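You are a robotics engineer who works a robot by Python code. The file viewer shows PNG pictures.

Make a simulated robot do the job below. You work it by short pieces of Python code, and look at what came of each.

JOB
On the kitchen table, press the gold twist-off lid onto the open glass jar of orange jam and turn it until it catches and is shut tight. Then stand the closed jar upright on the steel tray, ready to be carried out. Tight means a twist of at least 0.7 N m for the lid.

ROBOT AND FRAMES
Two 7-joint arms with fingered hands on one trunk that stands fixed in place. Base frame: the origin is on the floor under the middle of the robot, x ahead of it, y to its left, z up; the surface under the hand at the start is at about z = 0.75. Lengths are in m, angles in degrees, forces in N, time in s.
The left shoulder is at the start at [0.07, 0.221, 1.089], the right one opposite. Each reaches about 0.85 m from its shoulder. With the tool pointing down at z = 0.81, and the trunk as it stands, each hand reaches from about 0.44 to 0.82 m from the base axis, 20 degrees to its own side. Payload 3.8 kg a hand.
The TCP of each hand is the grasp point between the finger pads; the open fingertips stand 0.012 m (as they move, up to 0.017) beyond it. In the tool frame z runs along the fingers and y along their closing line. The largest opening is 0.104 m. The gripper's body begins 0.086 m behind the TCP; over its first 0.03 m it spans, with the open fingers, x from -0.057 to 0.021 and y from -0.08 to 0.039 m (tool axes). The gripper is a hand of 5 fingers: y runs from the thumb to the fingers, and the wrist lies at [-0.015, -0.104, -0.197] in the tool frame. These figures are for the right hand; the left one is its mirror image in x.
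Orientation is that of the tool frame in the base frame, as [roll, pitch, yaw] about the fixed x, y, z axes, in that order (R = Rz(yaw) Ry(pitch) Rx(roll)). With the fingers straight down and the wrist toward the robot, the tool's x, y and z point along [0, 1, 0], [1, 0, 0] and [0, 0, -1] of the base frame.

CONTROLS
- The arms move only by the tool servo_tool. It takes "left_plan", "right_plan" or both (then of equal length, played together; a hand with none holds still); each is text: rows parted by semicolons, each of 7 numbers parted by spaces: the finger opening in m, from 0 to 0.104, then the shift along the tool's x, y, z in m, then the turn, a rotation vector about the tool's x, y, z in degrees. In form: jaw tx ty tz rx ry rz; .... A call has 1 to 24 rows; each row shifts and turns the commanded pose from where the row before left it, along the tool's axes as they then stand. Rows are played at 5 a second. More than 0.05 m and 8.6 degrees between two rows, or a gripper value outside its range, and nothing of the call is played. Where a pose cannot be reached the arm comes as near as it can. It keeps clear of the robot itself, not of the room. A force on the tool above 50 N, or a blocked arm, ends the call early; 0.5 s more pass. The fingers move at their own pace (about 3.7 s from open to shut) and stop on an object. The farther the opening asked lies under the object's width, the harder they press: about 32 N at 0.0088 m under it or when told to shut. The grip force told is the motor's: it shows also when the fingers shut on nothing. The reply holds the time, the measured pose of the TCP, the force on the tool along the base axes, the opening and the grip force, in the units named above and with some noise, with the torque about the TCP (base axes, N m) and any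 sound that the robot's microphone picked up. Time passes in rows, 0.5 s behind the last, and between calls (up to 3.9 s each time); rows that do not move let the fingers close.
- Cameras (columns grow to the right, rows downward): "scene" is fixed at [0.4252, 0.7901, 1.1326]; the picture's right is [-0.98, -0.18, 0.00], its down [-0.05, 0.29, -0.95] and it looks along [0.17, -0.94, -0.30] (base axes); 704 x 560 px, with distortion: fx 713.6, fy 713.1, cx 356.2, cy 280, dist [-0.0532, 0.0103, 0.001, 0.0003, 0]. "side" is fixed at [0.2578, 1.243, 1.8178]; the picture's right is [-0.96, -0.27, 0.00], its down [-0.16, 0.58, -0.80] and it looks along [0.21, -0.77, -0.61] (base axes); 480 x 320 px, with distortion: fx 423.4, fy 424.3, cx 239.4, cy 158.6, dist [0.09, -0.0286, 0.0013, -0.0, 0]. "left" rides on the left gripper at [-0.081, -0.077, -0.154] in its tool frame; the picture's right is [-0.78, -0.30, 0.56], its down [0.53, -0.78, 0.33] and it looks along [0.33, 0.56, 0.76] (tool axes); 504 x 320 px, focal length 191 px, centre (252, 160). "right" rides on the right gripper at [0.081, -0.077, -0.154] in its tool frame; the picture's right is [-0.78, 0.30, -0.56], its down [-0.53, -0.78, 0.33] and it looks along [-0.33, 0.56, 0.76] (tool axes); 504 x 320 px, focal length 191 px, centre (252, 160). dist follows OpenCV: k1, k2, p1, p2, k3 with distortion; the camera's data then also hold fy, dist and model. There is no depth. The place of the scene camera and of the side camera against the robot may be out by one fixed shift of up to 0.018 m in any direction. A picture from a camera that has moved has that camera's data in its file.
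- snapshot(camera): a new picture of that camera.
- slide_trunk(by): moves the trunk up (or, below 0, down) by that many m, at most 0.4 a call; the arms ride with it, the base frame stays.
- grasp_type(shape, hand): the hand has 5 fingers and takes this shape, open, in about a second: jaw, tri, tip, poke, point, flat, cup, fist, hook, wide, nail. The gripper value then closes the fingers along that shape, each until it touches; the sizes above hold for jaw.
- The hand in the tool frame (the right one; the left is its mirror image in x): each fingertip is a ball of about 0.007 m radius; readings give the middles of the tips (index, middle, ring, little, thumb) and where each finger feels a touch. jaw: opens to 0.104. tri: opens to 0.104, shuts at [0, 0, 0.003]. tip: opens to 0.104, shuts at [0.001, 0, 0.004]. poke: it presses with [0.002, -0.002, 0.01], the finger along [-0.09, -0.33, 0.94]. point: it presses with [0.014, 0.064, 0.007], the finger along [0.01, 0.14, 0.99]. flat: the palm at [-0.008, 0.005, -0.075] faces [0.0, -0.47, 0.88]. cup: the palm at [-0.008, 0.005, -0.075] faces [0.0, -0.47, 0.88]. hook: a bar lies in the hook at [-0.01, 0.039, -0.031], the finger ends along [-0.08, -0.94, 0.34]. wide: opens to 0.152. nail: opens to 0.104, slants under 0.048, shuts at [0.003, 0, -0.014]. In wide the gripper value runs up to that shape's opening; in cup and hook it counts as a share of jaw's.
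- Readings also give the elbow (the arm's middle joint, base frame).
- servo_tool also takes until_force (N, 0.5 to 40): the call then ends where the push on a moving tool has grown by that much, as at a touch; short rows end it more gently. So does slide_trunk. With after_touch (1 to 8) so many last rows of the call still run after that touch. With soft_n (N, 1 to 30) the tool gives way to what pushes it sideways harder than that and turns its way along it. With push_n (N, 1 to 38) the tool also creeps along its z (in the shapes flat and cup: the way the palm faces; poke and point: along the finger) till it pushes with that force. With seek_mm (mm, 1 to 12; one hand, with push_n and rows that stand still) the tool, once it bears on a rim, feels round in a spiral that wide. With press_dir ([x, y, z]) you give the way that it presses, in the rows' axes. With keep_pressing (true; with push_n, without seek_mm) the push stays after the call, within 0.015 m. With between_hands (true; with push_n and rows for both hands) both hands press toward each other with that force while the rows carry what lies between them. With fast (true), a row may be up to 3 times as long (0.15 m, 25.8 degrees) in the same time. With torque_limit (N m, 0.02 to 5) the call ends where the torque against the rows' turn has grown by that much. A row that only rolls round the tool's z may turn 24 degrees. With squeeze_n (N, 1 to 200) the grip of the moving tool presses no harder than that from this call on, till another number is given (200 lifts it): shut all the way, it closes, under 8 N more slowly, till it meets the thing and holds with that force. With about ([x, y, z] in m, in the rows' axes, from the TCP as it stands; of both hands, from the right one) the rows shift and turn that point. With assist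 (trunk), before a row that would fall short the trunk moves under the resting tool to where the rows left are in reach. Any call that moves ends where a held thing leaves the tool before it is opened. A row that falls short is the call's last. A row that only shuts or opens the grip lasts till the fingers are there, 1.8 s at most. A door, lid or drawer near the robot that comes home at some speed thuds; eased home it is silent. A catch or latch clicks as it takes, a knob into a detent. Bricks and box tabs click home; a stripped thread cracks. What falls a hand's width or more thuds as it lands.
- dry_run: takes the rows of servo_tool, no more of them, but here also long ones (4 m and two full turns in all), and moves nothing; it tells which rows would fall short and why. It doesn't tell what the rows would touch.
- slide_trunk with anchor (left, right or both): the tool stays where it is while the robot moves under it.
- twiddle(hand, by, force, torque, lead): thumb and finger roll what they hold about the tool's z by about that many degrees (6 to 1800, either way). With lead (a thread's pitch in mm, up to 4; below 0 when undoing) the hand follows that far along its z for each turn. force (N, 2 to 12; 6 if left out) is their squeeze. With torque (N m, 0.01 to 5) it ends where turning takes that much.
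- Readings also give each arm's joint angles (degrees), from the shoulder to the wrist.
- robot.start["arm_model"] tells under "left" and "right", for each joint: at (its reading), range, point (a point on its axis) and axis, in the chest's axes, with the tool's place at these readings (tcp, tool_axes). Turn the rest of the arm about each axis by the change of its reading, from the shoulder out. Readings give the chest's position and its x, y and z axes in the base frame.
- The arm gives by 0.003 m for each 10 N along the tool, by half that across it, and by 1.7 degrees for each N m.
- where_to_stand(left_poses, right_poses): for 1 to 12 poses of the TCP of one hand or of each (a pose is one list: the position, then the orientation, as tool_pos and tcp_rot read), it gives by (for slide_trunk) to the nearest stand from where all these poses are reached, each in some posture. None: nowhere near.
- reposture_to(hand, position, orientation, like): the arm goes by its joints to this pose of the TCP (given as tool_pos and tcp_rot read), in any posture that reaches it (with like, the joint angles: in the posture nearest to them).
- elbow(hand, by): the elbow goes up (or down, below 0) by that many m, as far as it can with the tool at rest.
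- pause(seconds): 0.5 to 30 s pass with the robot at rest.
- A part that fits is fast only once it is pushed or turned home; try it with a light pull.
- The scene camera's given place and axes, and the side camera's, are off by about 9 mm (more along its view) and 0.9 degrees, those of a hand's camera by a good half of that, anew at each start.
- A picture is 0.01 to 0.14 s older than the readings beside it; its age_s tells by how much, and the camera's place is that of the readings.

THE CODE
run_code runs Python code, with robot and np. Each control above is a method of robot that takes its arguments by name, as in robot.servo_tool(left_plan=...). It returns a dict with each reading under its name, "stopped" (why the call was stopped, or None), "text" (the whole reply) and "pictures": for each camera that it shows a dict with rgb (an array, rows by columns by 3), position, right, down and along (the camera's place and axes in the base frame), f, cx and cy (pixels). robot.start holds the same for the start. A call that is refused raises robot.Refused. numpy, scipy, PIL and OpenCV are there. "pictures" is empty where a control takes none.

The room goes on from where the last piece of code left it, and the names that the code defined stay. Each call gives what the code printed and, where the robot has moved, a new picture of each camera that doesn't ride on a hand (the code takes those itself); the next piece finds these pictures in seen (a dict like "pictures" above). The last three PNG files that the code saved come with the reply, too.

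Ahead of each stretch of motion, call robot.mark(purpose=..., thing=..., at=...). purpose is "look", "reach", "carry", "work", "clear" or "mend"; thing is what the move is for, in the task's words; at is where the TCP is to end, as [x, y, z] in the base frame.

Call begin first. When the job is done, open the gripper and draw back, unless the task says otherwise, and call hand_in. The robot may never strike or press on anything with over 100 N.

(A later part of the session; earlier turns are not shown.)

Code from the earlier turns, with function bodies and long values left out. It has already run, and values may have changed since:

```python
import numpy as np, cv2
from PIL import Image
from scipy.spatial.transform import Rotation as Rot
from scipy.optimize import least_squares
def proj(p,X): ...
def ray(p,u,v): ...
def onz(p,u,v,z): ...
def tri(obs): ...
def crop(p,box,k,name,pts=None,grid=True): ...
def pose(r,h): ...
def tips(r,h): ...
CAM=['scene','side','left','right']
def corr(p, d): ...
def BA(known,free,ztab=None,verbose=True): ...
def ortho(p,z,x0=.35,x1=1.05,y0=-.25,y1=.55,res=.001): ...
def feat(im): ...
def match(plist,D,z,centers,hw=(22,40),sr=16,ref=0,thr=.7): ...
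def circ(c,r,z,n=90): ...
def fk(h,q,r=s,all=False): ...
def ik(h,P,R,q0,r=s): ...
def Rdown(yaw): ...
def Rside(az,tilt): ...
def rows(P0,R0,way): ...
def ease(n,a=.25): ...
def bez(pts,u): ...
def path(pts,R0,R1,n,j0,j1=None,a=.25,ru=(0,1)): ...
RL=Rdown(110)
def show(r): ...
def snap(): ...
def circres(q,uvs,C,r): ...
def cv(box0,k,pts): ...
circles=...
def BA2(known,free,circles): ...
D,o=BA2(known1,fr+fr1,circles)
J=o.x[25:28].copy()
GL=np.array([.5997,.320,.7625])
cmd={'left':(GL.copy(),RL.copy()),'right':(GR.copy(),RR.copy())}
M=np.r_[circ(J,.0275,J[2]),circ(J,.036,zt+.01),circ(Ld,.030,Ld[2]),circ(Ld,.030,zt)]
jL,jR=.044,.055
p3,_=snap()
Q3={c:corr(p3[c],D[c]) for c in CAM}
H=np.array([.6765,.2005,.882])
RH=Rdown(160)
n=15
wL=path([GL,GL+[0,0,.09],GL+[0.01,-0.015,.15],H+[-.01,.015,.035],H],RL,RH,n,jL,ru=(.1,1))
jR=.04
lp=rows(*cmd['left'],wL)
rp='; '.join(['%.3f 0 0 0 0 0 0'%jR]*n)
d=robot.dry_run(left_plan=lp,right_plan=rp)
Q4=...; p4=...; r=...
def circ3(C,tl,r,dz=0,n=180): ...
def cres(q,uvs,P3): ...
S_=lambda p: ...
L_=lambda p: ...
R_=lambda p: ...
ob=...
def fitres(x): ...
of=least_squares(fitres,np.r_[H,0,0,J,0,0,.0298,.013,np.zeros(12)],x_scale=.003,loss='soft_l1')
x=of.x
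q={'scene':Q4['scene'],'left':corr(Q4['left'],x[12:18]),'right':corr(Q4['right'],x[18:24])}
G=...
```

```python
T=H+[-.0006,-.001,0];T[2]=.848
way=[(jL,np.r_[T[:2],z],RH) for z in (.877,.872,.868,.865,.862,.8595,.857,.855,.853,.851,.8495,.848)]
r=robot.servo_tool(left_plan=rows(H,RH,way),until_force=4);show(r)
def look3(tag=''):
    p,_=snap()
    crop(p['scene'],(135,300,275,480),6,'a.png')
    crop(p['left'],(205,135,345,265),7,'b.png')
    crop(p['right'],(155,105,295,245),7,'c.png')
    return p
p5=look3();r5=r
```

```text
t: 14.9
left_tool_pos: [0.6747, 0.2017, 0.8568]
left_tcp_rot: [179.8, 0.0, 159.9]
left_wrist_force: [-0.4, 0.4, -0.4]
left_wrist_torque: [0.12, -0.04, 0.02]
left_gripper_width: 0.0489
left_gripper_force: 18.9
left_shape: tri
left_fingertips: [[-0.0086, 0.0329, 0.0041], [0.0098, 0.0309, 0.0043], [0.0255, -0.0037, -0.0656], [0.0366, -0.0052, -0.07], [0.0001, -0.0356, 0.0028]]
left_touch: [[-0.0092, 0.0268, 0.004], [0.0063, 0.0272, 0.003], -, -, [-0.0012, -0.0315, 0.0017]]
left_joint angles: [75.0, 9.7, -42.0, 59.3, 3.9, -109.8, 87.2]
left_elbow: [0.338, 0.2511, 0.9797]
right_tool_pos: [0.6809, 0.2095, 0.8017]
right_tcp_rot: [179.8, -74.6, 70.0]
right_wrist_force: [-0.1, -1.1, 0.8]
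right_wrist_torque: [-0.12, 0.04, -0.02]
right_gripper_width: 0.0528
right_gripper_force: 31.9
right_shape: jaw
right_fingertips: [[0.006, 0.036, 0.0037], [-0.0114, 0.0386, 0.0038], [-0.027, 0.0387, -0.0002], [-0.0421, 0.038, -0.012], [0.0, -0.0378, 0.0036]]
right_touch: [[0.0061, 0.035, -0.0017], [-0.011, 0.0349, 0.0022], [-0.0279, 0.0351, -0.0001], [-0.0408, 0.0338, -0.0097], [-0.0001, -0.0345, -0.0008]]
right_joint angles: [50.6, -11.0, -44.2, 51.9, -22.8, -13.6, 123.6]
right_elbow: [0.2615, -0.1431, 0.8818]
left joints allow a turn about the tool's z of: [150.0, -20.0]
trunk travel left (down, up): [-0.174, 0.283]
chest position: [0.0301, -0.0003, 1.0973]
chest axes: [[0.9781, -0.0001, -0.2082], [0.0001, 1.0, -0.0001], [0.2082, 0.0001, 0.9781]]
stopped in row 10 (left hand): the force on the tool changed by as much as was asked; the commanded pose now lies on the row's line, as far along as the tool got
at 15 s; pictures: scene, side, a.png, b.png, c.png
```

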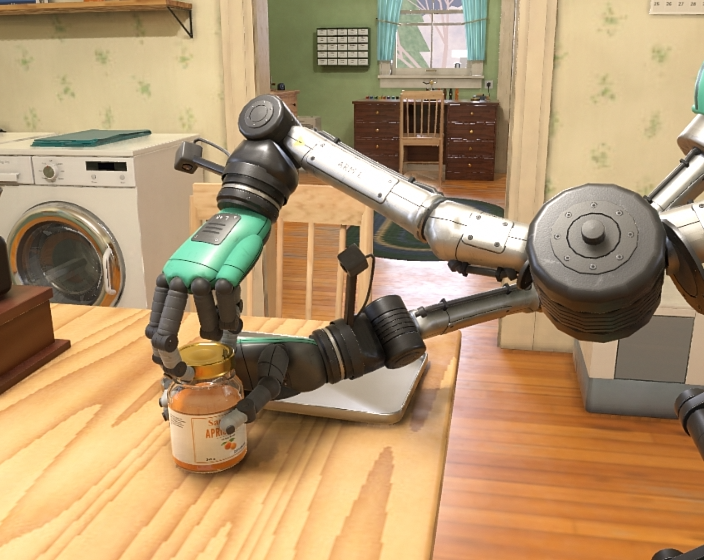

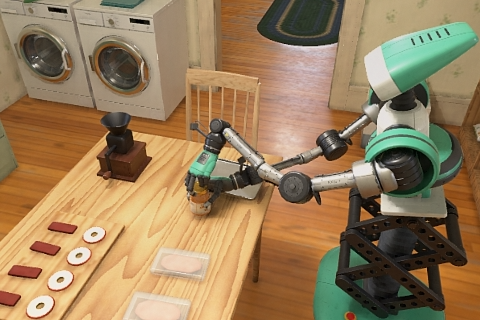

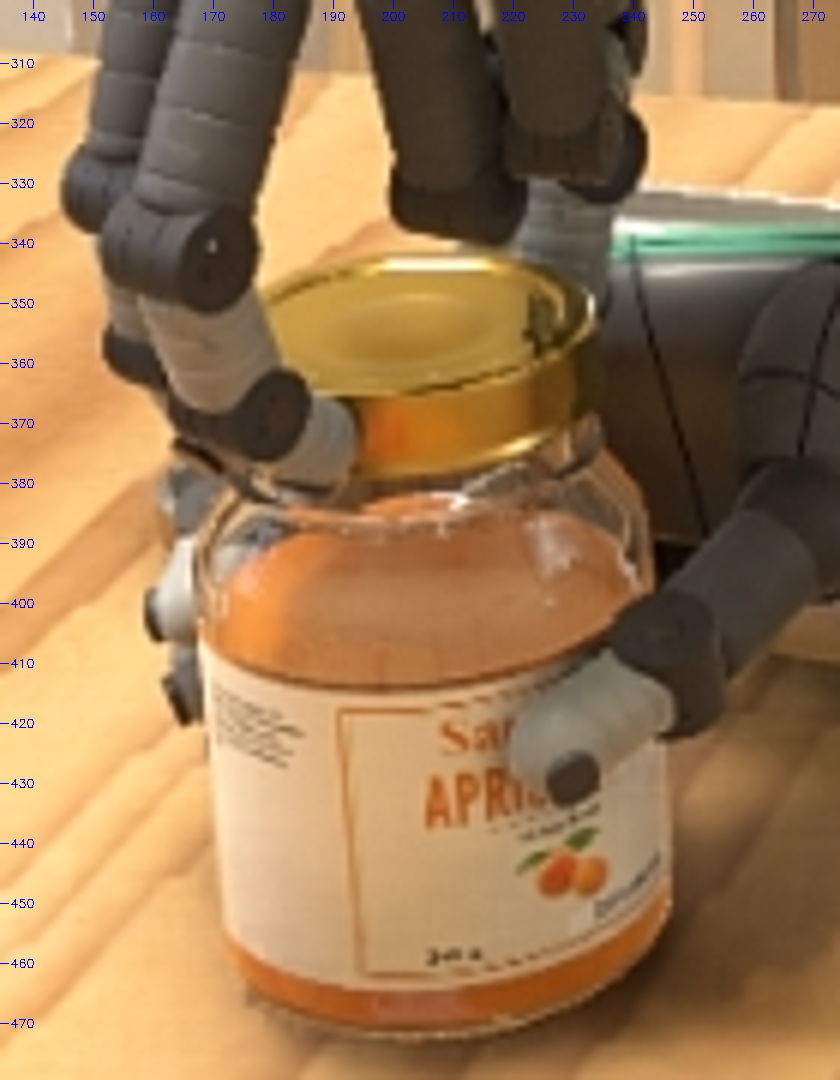

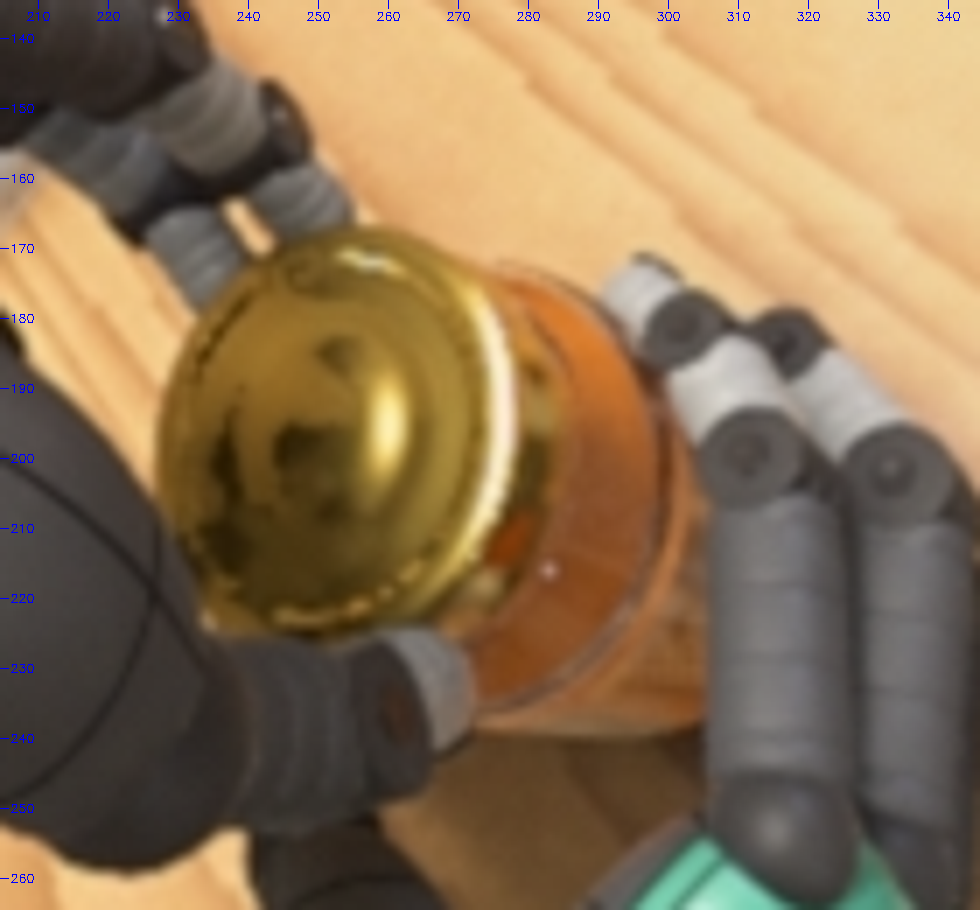

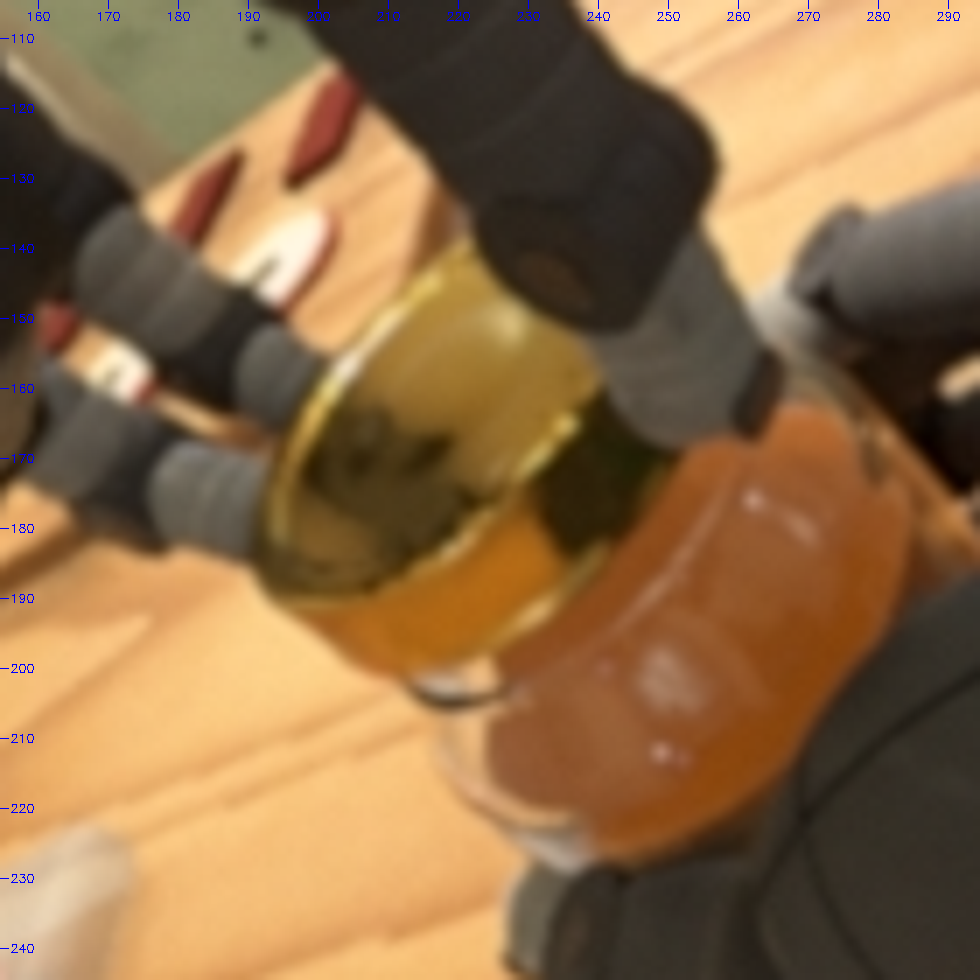

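```python
robot.mark(purpose='work',thing='gold twist-off lid',at=[.675,.2,.853])
jL=.03
plan='; '.join(['%.3f 0 0 0 0 0 0'%jL]*3+['%.3f 0 0 0 0 0 4'%jL]*21)
r=robot.servo_tool(left_plan=plan,push_n=10,torque_limit=.5,about=[-.0014,-.002,0]);show(r)
p6=look3();r6=r
```

```text
t: 20.7
left_tool_pos: [0.6792, 0.1983, 0.8554]
left_tcp_rot: [179.5, 0.2, 76.2]
left_wrist_force: [0.2, 2.4, 10.3]
left_wrist_torque: [0.02, 0.02, 0.03]
left_gripper_width: 0.0437
left_gripper_force: 32.2
left_shape: tri
left_fingertips: [[-0.0088, 0.0312, 0.0042], [0.0075, 0.0302, 0.004], [0.0255, -0.0037, -0.0656], [0.0366, -0.0052, -0.07], [0.0001, -0.0356, 0.0028]]
left_touch: [[-0.0087, 0.0272, 0.004], [0.0067, 0.0271, 0.0042], -, -, [-0.0018, -0.0323, 0.0012]]
left_joint angles: [64.1, 30.8, -35.6, 80.5, 42.7, -74.5, 11.8]
left_elbow: [0.2891, 0.358, 0.9489]
right_tool_pos: [0.6807, 0.209, 0.8021]
right_tcp_rot: [179.4, -74.6, 70.4]
right_wrist_force: [1.6, -2.4, -0.8]
right_wrist_torque: [-0.14, -0.05, -0.03]
right_gripper_width: 0.0528
right_gripper_force: 31.8
right_shape: jaw
right_fingertips: [[0.006, 0.036, 0.0037], [-0.0114, 0.0386, 0.0038], [-0.028, 0.0386, 0.0003], [-0.0421, 0.038, -0.012], [0.0, -0.0378, 0.0036]]
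right_touch: [[0.006, 0.0346, -0.0026], [-0.012, 0.0346, 0.0024], [-0.0282, 0.0343, 0.0001], [-0.0417, 0.0336, -0.0103], [-0.0001, -0.0338, -0.0012]]
right_joint angles: [50.3, -11.2, -43.7, 51.8, -23.4, -13.3, 123.6]
right_elbow: [0.2618, -0.1424, 0.8809]
left joints allow a turn about the tool's z of: [70.0, -110.0]
trunk travel left (down, up): [-0.174, 0.283]
chest position: [0.0293, -0.0005, 1.098]
chest axes: [[0.9783, 0.0, -0.2074], [0.0, 1.0, 0.0], [0.2074, 0.0, 0.9783]]
at 21 s; pictures: scene, side, a.png, b.png, c.png
```

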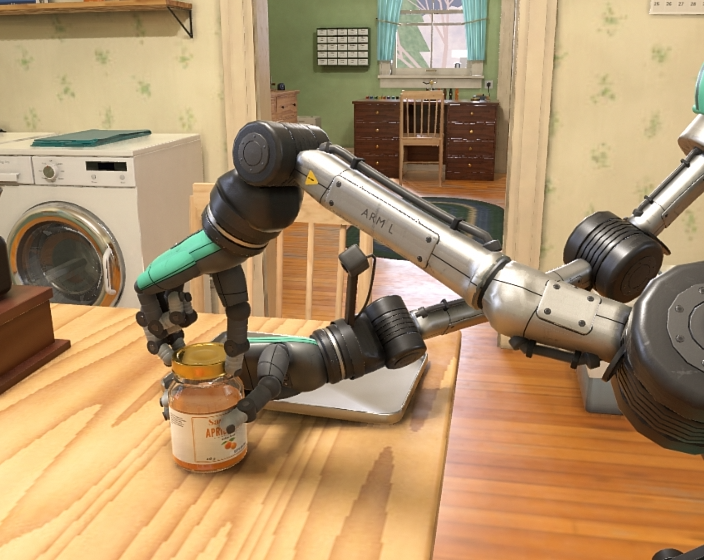

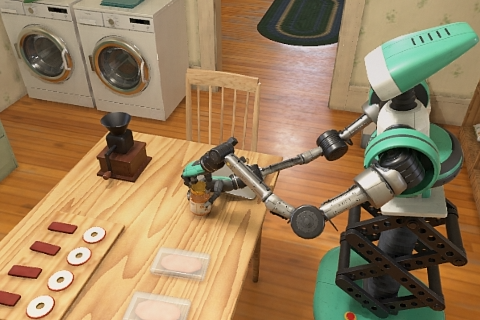

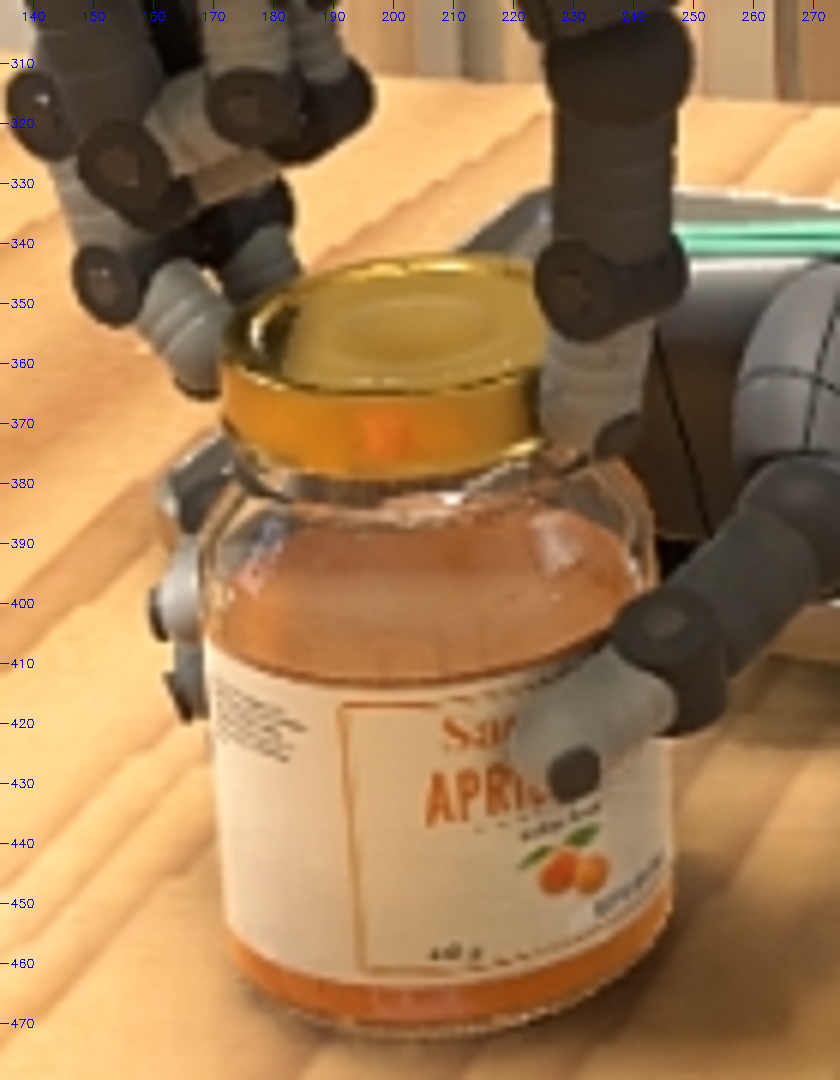

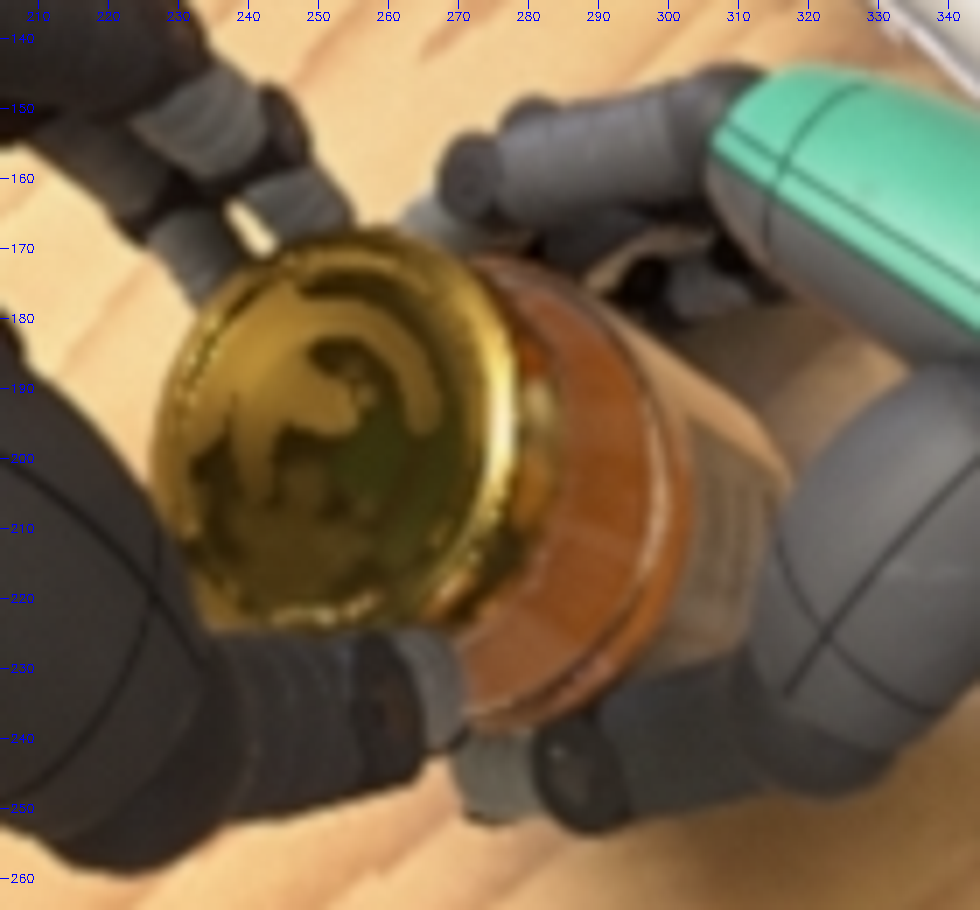

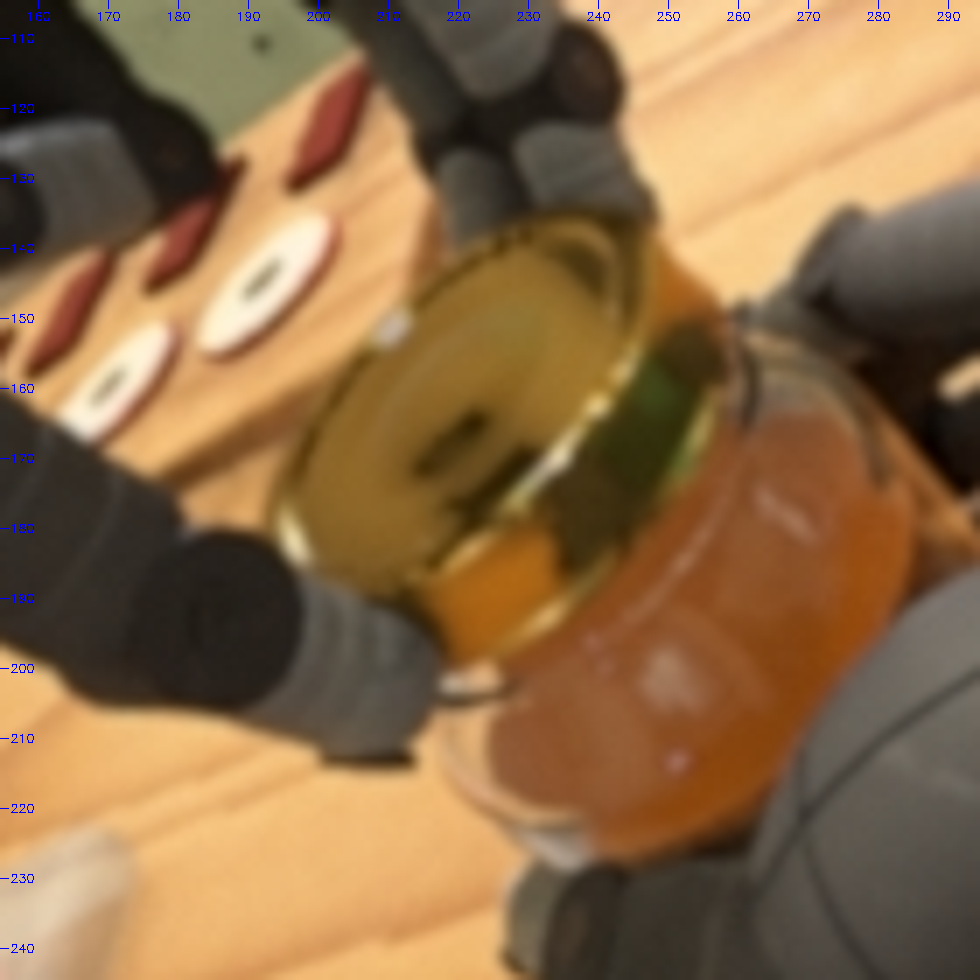

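```python
plan='; '.join(['%.3f 0 0 0 0 0 4'%jL]*16)
r=robot.servo_tool(left_plan=plan,push_n=15,torque_limit=.5,about=[-.0012,-.002,0]);show(r)
p7=look3();r7=r
```

```text
t: 24.3
left_tool_pos: [0.6783, 0.1958, 0.8549]
left_tcp_rot: [179.7, -0.2, 12.2]
left_wrist_force: [0.0, 1.7, 16.0]
left_wrist_torque: [0.06, 0.04, 0.03]
left_gripper_width: 0.0438
left_gripper_force: 32.3
left_shape: tri
left_fingertips: [[-0.0088, 0.0312, 0.0042], [0.0091, 0.0301, 0.0039], [0.0255, -0.0037, -0.0656], [0.0366, -0.0052, -0.07], [-0.0014, -0.0369, 0.002]]
left_touch: [[-0.0082, 0.0279, 0.0035], [0.0071, 0.0263, 0.0031], -, -, [-0.0028, -0.0323, 0.002]]
left_joint angles: [82.9, 18.8, -34.6, 35.3, 75.0, -88.4, -72.6]
left_elbow: [0.3448, 0.3012, 1.0211]
right_tool_pos: [0.6796, 0.2083, 0.802]
right_tcp_rot: [179.6, -74.5, 70.1]
right_wrist_force: [0.1, -1.5, 0.9]
right_wrist_torque: [-0.15, -0.03, -0.06]
right_gripper_width: 0.0528
right_gripper_force: 31.9
right_shape: jaw
right_fingertips: [[0.006, 0.036, 0.0037], [-0.0114, 0.0386, 0.0038], [-0.028, 0.0386, 0.0003], [-0.0421, 0.038, -0.012], [0.0, -0.0378, 0.0036]]
right_touch: [[0.0059, 0.0357, -0.0034], [-0.0127, 0.0353, 0.0022], [-0.0274, 0.0354, 0.0002], [-0.0419, 0.0342, -0.0101], [-0.0009, -0.0331, 0.0002]]
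right_joint angles: [50.3, -11.2, -43.7, 51.8, -23.4, -13.4, 123.6]
right_elbow: [0.2618, -0.1424, 0.8809]
left joints allow a turn about the tool's z of: [0.0, -170.0]
trunk travel left (down, up): [-0.174, 0.283]
chest position: [0.0289, -0.0009, 1.098]
chest axes: [[0.9783, 0.0001, -0.207], [0.0, 1.0, 0.0004], [0.207, -0.0004, 0.9783]]
at 24 s; pictures: scene, side, a.png, b.png, c.png
```

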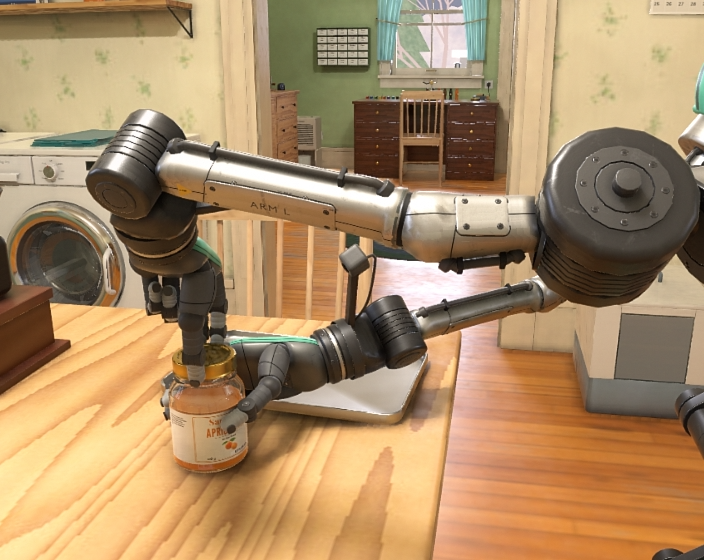

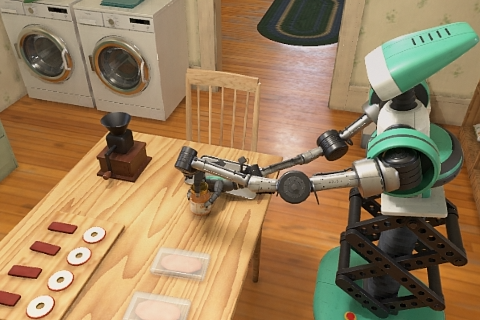

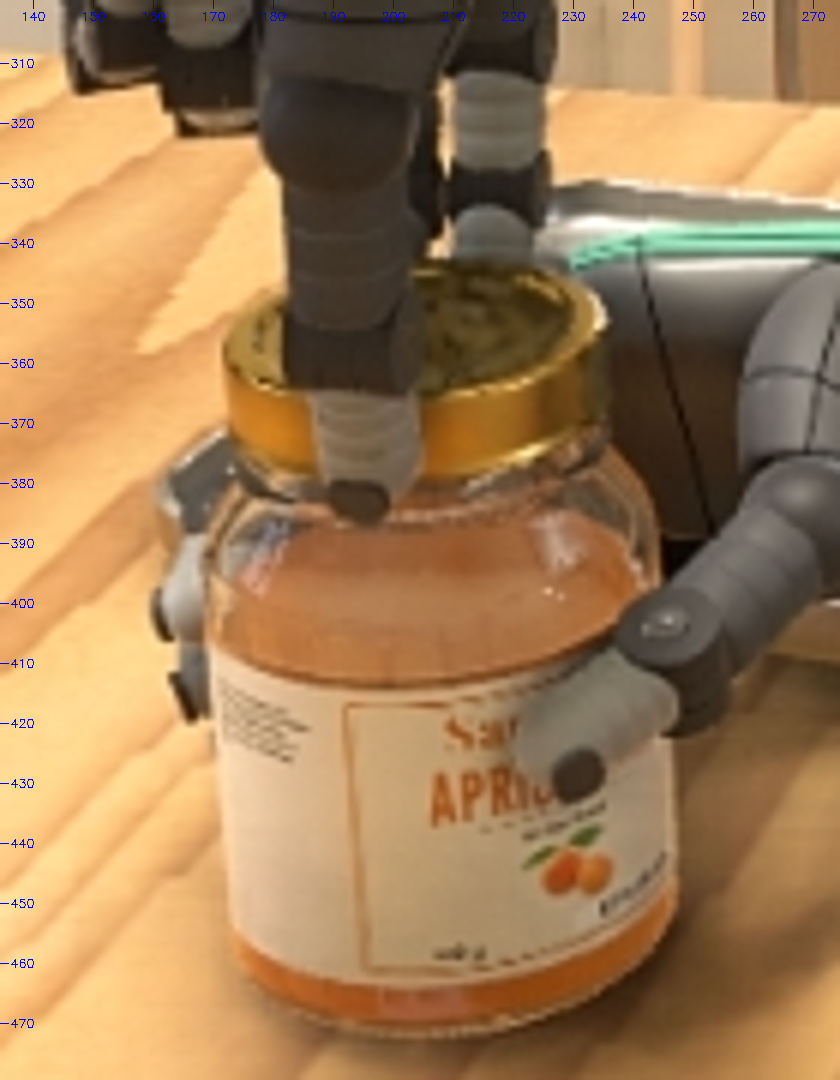

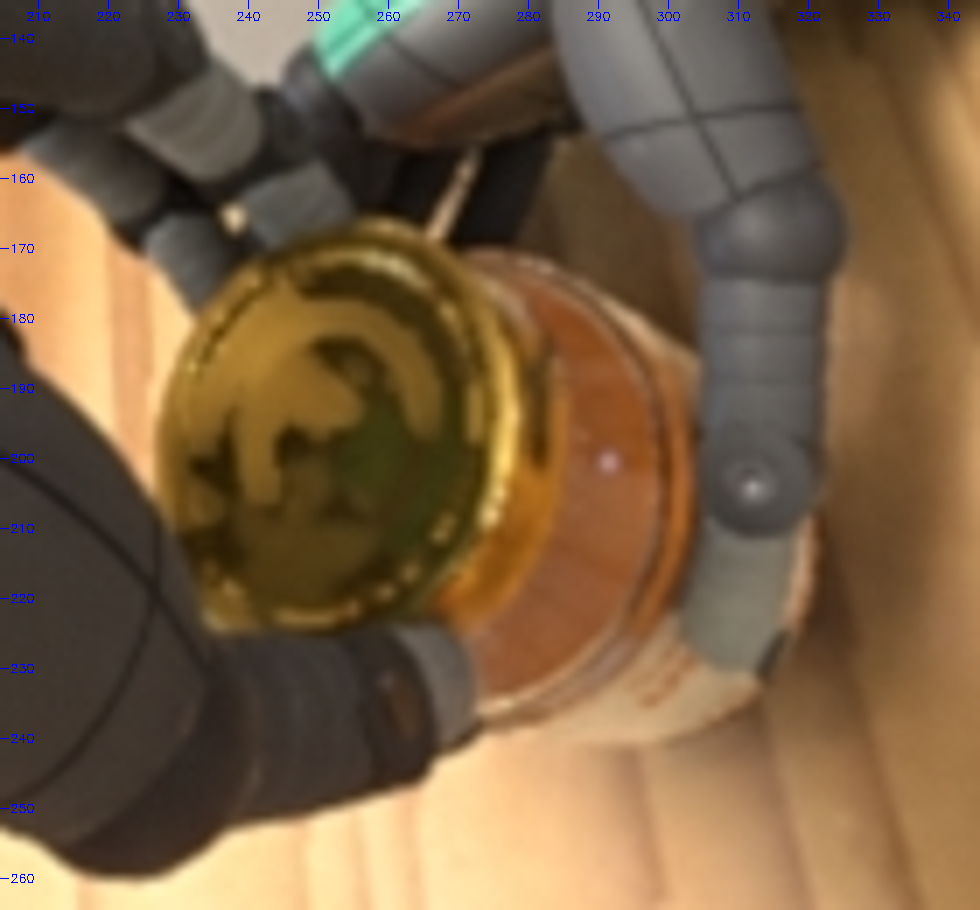

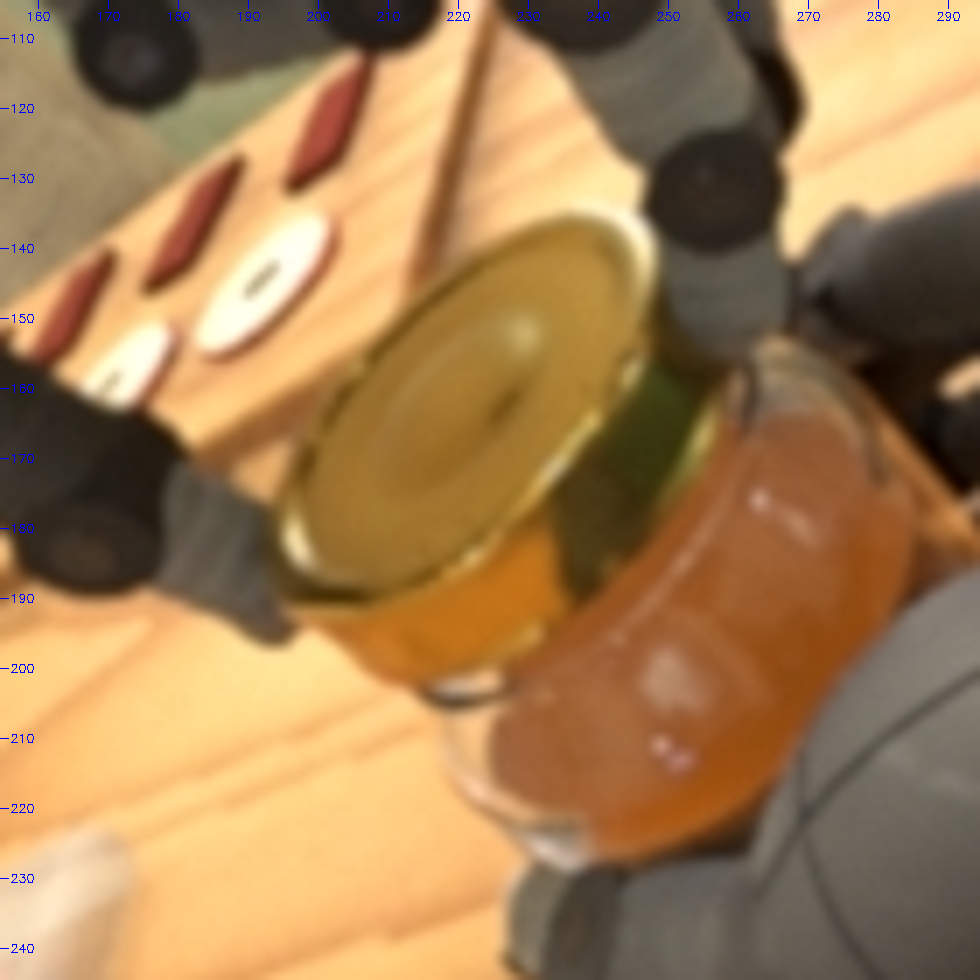

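```python
def strip(ps,name='a.png',box=(195,170,255,215),k=9):
    ims=[crop(p['right'],box,k,None) for p in ps]
    Image.fromarray(np.hstack(ims)).save(name)
strip([p5,p6,p7])
from scipy.ndimage import map_coordinates
def prof(p,a,b,n=33):
    t=np.linspace(0,1,n);u=a[0]+(b[0]-a[0])*t;v=a[1]+(b[1]-a[1])*t
    return map_coordinates(p['right']['rgb'][...,2].astype(float),[v,u],order=1)
for p in (p5,p6,p7): print(np.round(prof(p,(221,194),(221,206),13)))
Image.fromarray(np.hstack([crop(p['scene'],(165,335,245,395),7,None) for p in (p5,p6,p7)])).save('b.png')
```

```text
[ 20.  24.  26.  28.  35.  64.  99. 116. 125. 120.  77.  47.  87.]
[ 19.  19.  19.  19.  22.  35.  67. 103. 121. 109.  65.  48.  85.]
[ 24.  25.  25.  26.  29.  31.  44.  80. 124. 130.  84.  51.  90.]
at 24 s; pictures: a.png, b.png
```

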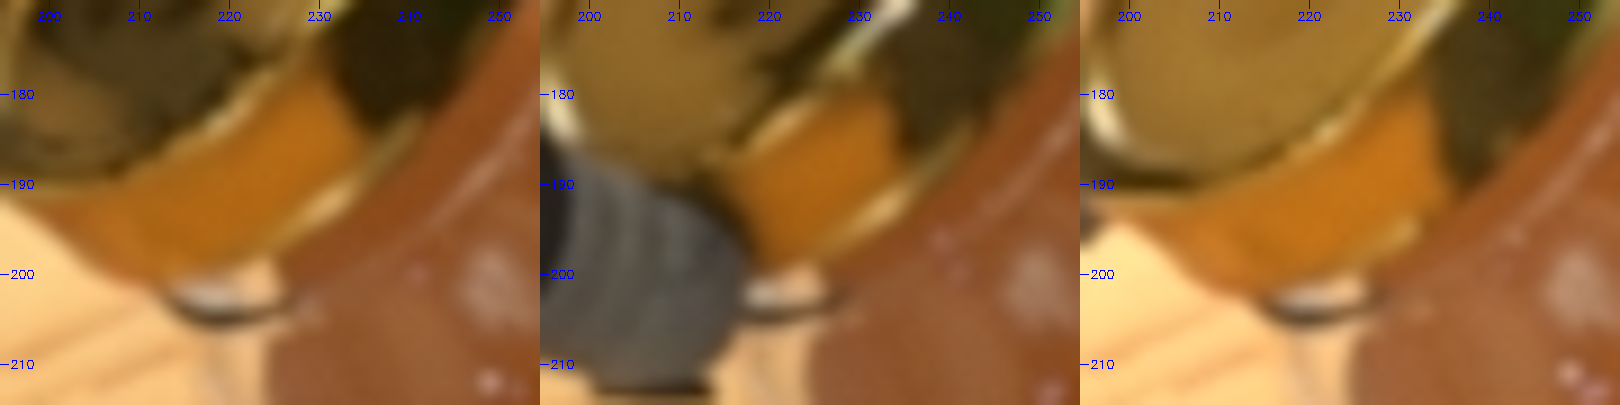

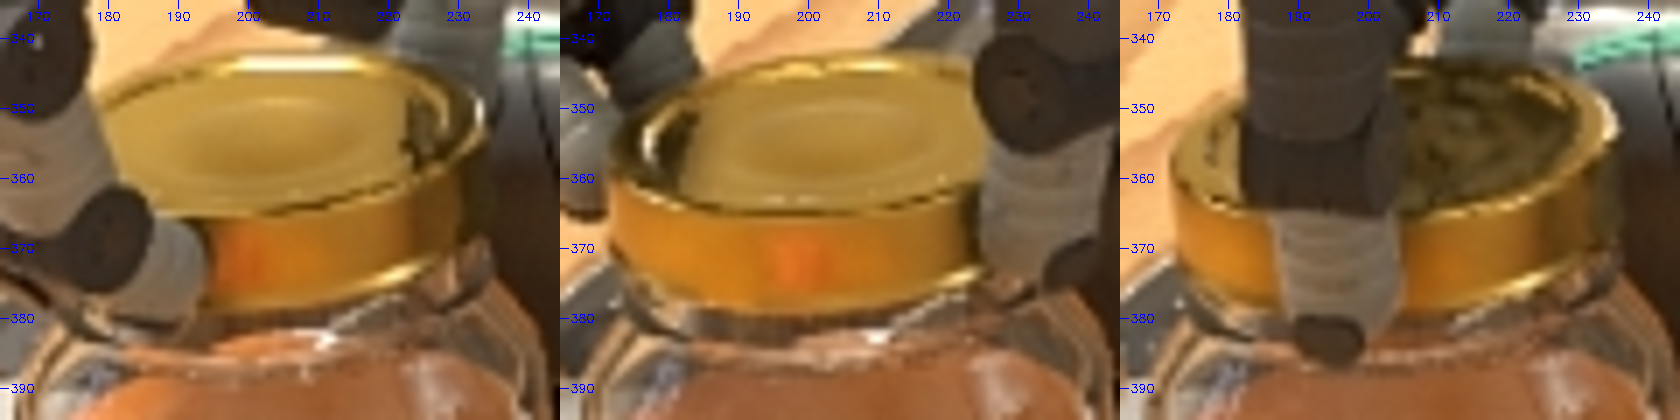

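```python
r=robot.pause(seconds=.5);print({k:r[k] for k in r if k.startswith('left') and ('force' in k or 'pos' in k or 'rot' in k or 'torque' in k)})
```

```text
{'left_tool_pos': [0.6783, 0.1959, 0.8549], 'left_tcp_rot': [179.8, -0.2, 12.1], 'left_wrist_force': [0.5, 2.4, 15.4], 'left_mean force': [-0.19, 2.88, 15.04], 'left_wrist_torque': [0.02, 0.06, 0.05], 'left_gripper_force': 31.8}
at 25 s; pictures: scene, side
```

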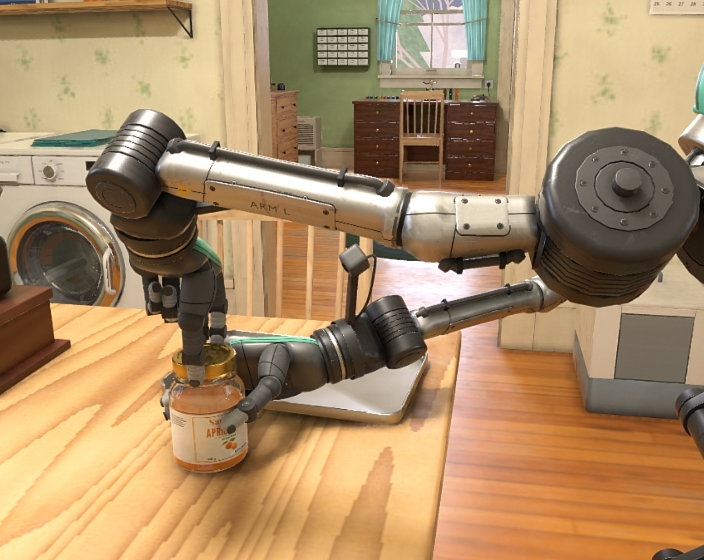

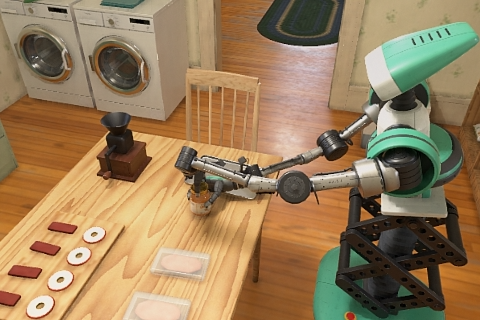

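```python
robot.mark(purpose='work',thing='gold twist-off lid',at=[.6759,.2005,.855])
jo=.074
plan=['%.3f 0 0 -0.0045 0 0 0'%jL,'%.3f 0 0 0 0 0 0'%jo]+['%.3f 0 0 0 0 0 %.1f'%(jo,-a) for a in (8,16,20,20,20,20,20,16)]
Rn=Rdown(152);dd=Rn.T@np.array([.6759-.6783,.2005-.1955,-.0003])
plan+=['%.3f %.5f %.5f %.5f 0 0 -8'%(jo,*dd)]
d=robot.dry_run(left_plan='; '.join(plan));print(d['text'])
if d['text'].startswith('every row'):
    r=robot.servo_tool(left_plan='; '.join(plan));show(r)
    p8=look3();r8=r
```

```text
every row is in reach
left fingertips at the last pose, as now bent (base frame): [[0.694, 0.227, 0.845], [0.677, 0.232, 0.845], [0.651, 0.206, 0.915], [0.639, 0.209, 0.919], [0.665, 0.166, 0.846]]
t: 28.6
left_tool_pos: [0.6753, 0.2025, 0.849]
left_tcp_rot: [-179.9, 0.2, 160.0]
left_wrist_force: [0.5, 0.3, 0.7]
left_wrist_torque: [-0.01, -0.05, -0.02]
left_gripper_width: 0.0735
left_gripper_force: 0.1
left_shape: tri
left_fingertips: [[-0.0095, 0.0446, 0.005], [0.009, 0.0444, 0.0038], [0.025, -0.0071, -0.055], [0.0364, -0.0077, -0.0625], [-0.0001, -0.0467, 0.0029]]
left_joint angles: [73.2, 8.7, -39.3, 59.5, 0.9, -109.2, 86.3]
left_elbow: [0.3368, 0.247, 0.9705]
right_tool_pos: [0.6794, 0.2092, 0.8026]
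right_tcp_rot: [179.6, -74.7, 70.2]
right_wrist_force: [-0.3, 0.7, 0.7]
right_wrist_torque: [-0.09, -0.03, 0.0]
right_gripper_width: 0.0525
right_gripper_force: 32.4
right_shape: jaw
right_fingertips: [[0.006, 0.036, 0.0037], [-0.0114, 0.0386, 0.0038], [-0.028, 0.0386, 0.0003], [-0.0421, 0.038, -0.012], [0.0, -0.0378, 0.0036]]
right_touch: [[0.0063, 0.0355, -0.0028], [-0.0126, 0.0347, 0.0018], [-0.0276, 0.0346, 0.0], [-0.0413, 0.034, -0.0101], [0.0003, -0.0339, -0.0018]]
right_joint angles: [50.4, -11.2, -43.8, 52.0, -23.2, -13.4, 123.6]
right_elbow: [0.2618, -0.1424, 0.8809]
left joints allow a turn about the tool's z of: [150.0, -20.0]
trunk travel left (down, up): [-0.174, 0.283]
chest position: [0.0305, -0.0001, 1.0974]
chest axes: [[0.978, 0.0, -0.2085], [0.0, 1.0, -0.0001], [0.2085, 0.0002, 0.978]]
at 29 s; pictures: scene, side, a.png, b.png, c.png
```

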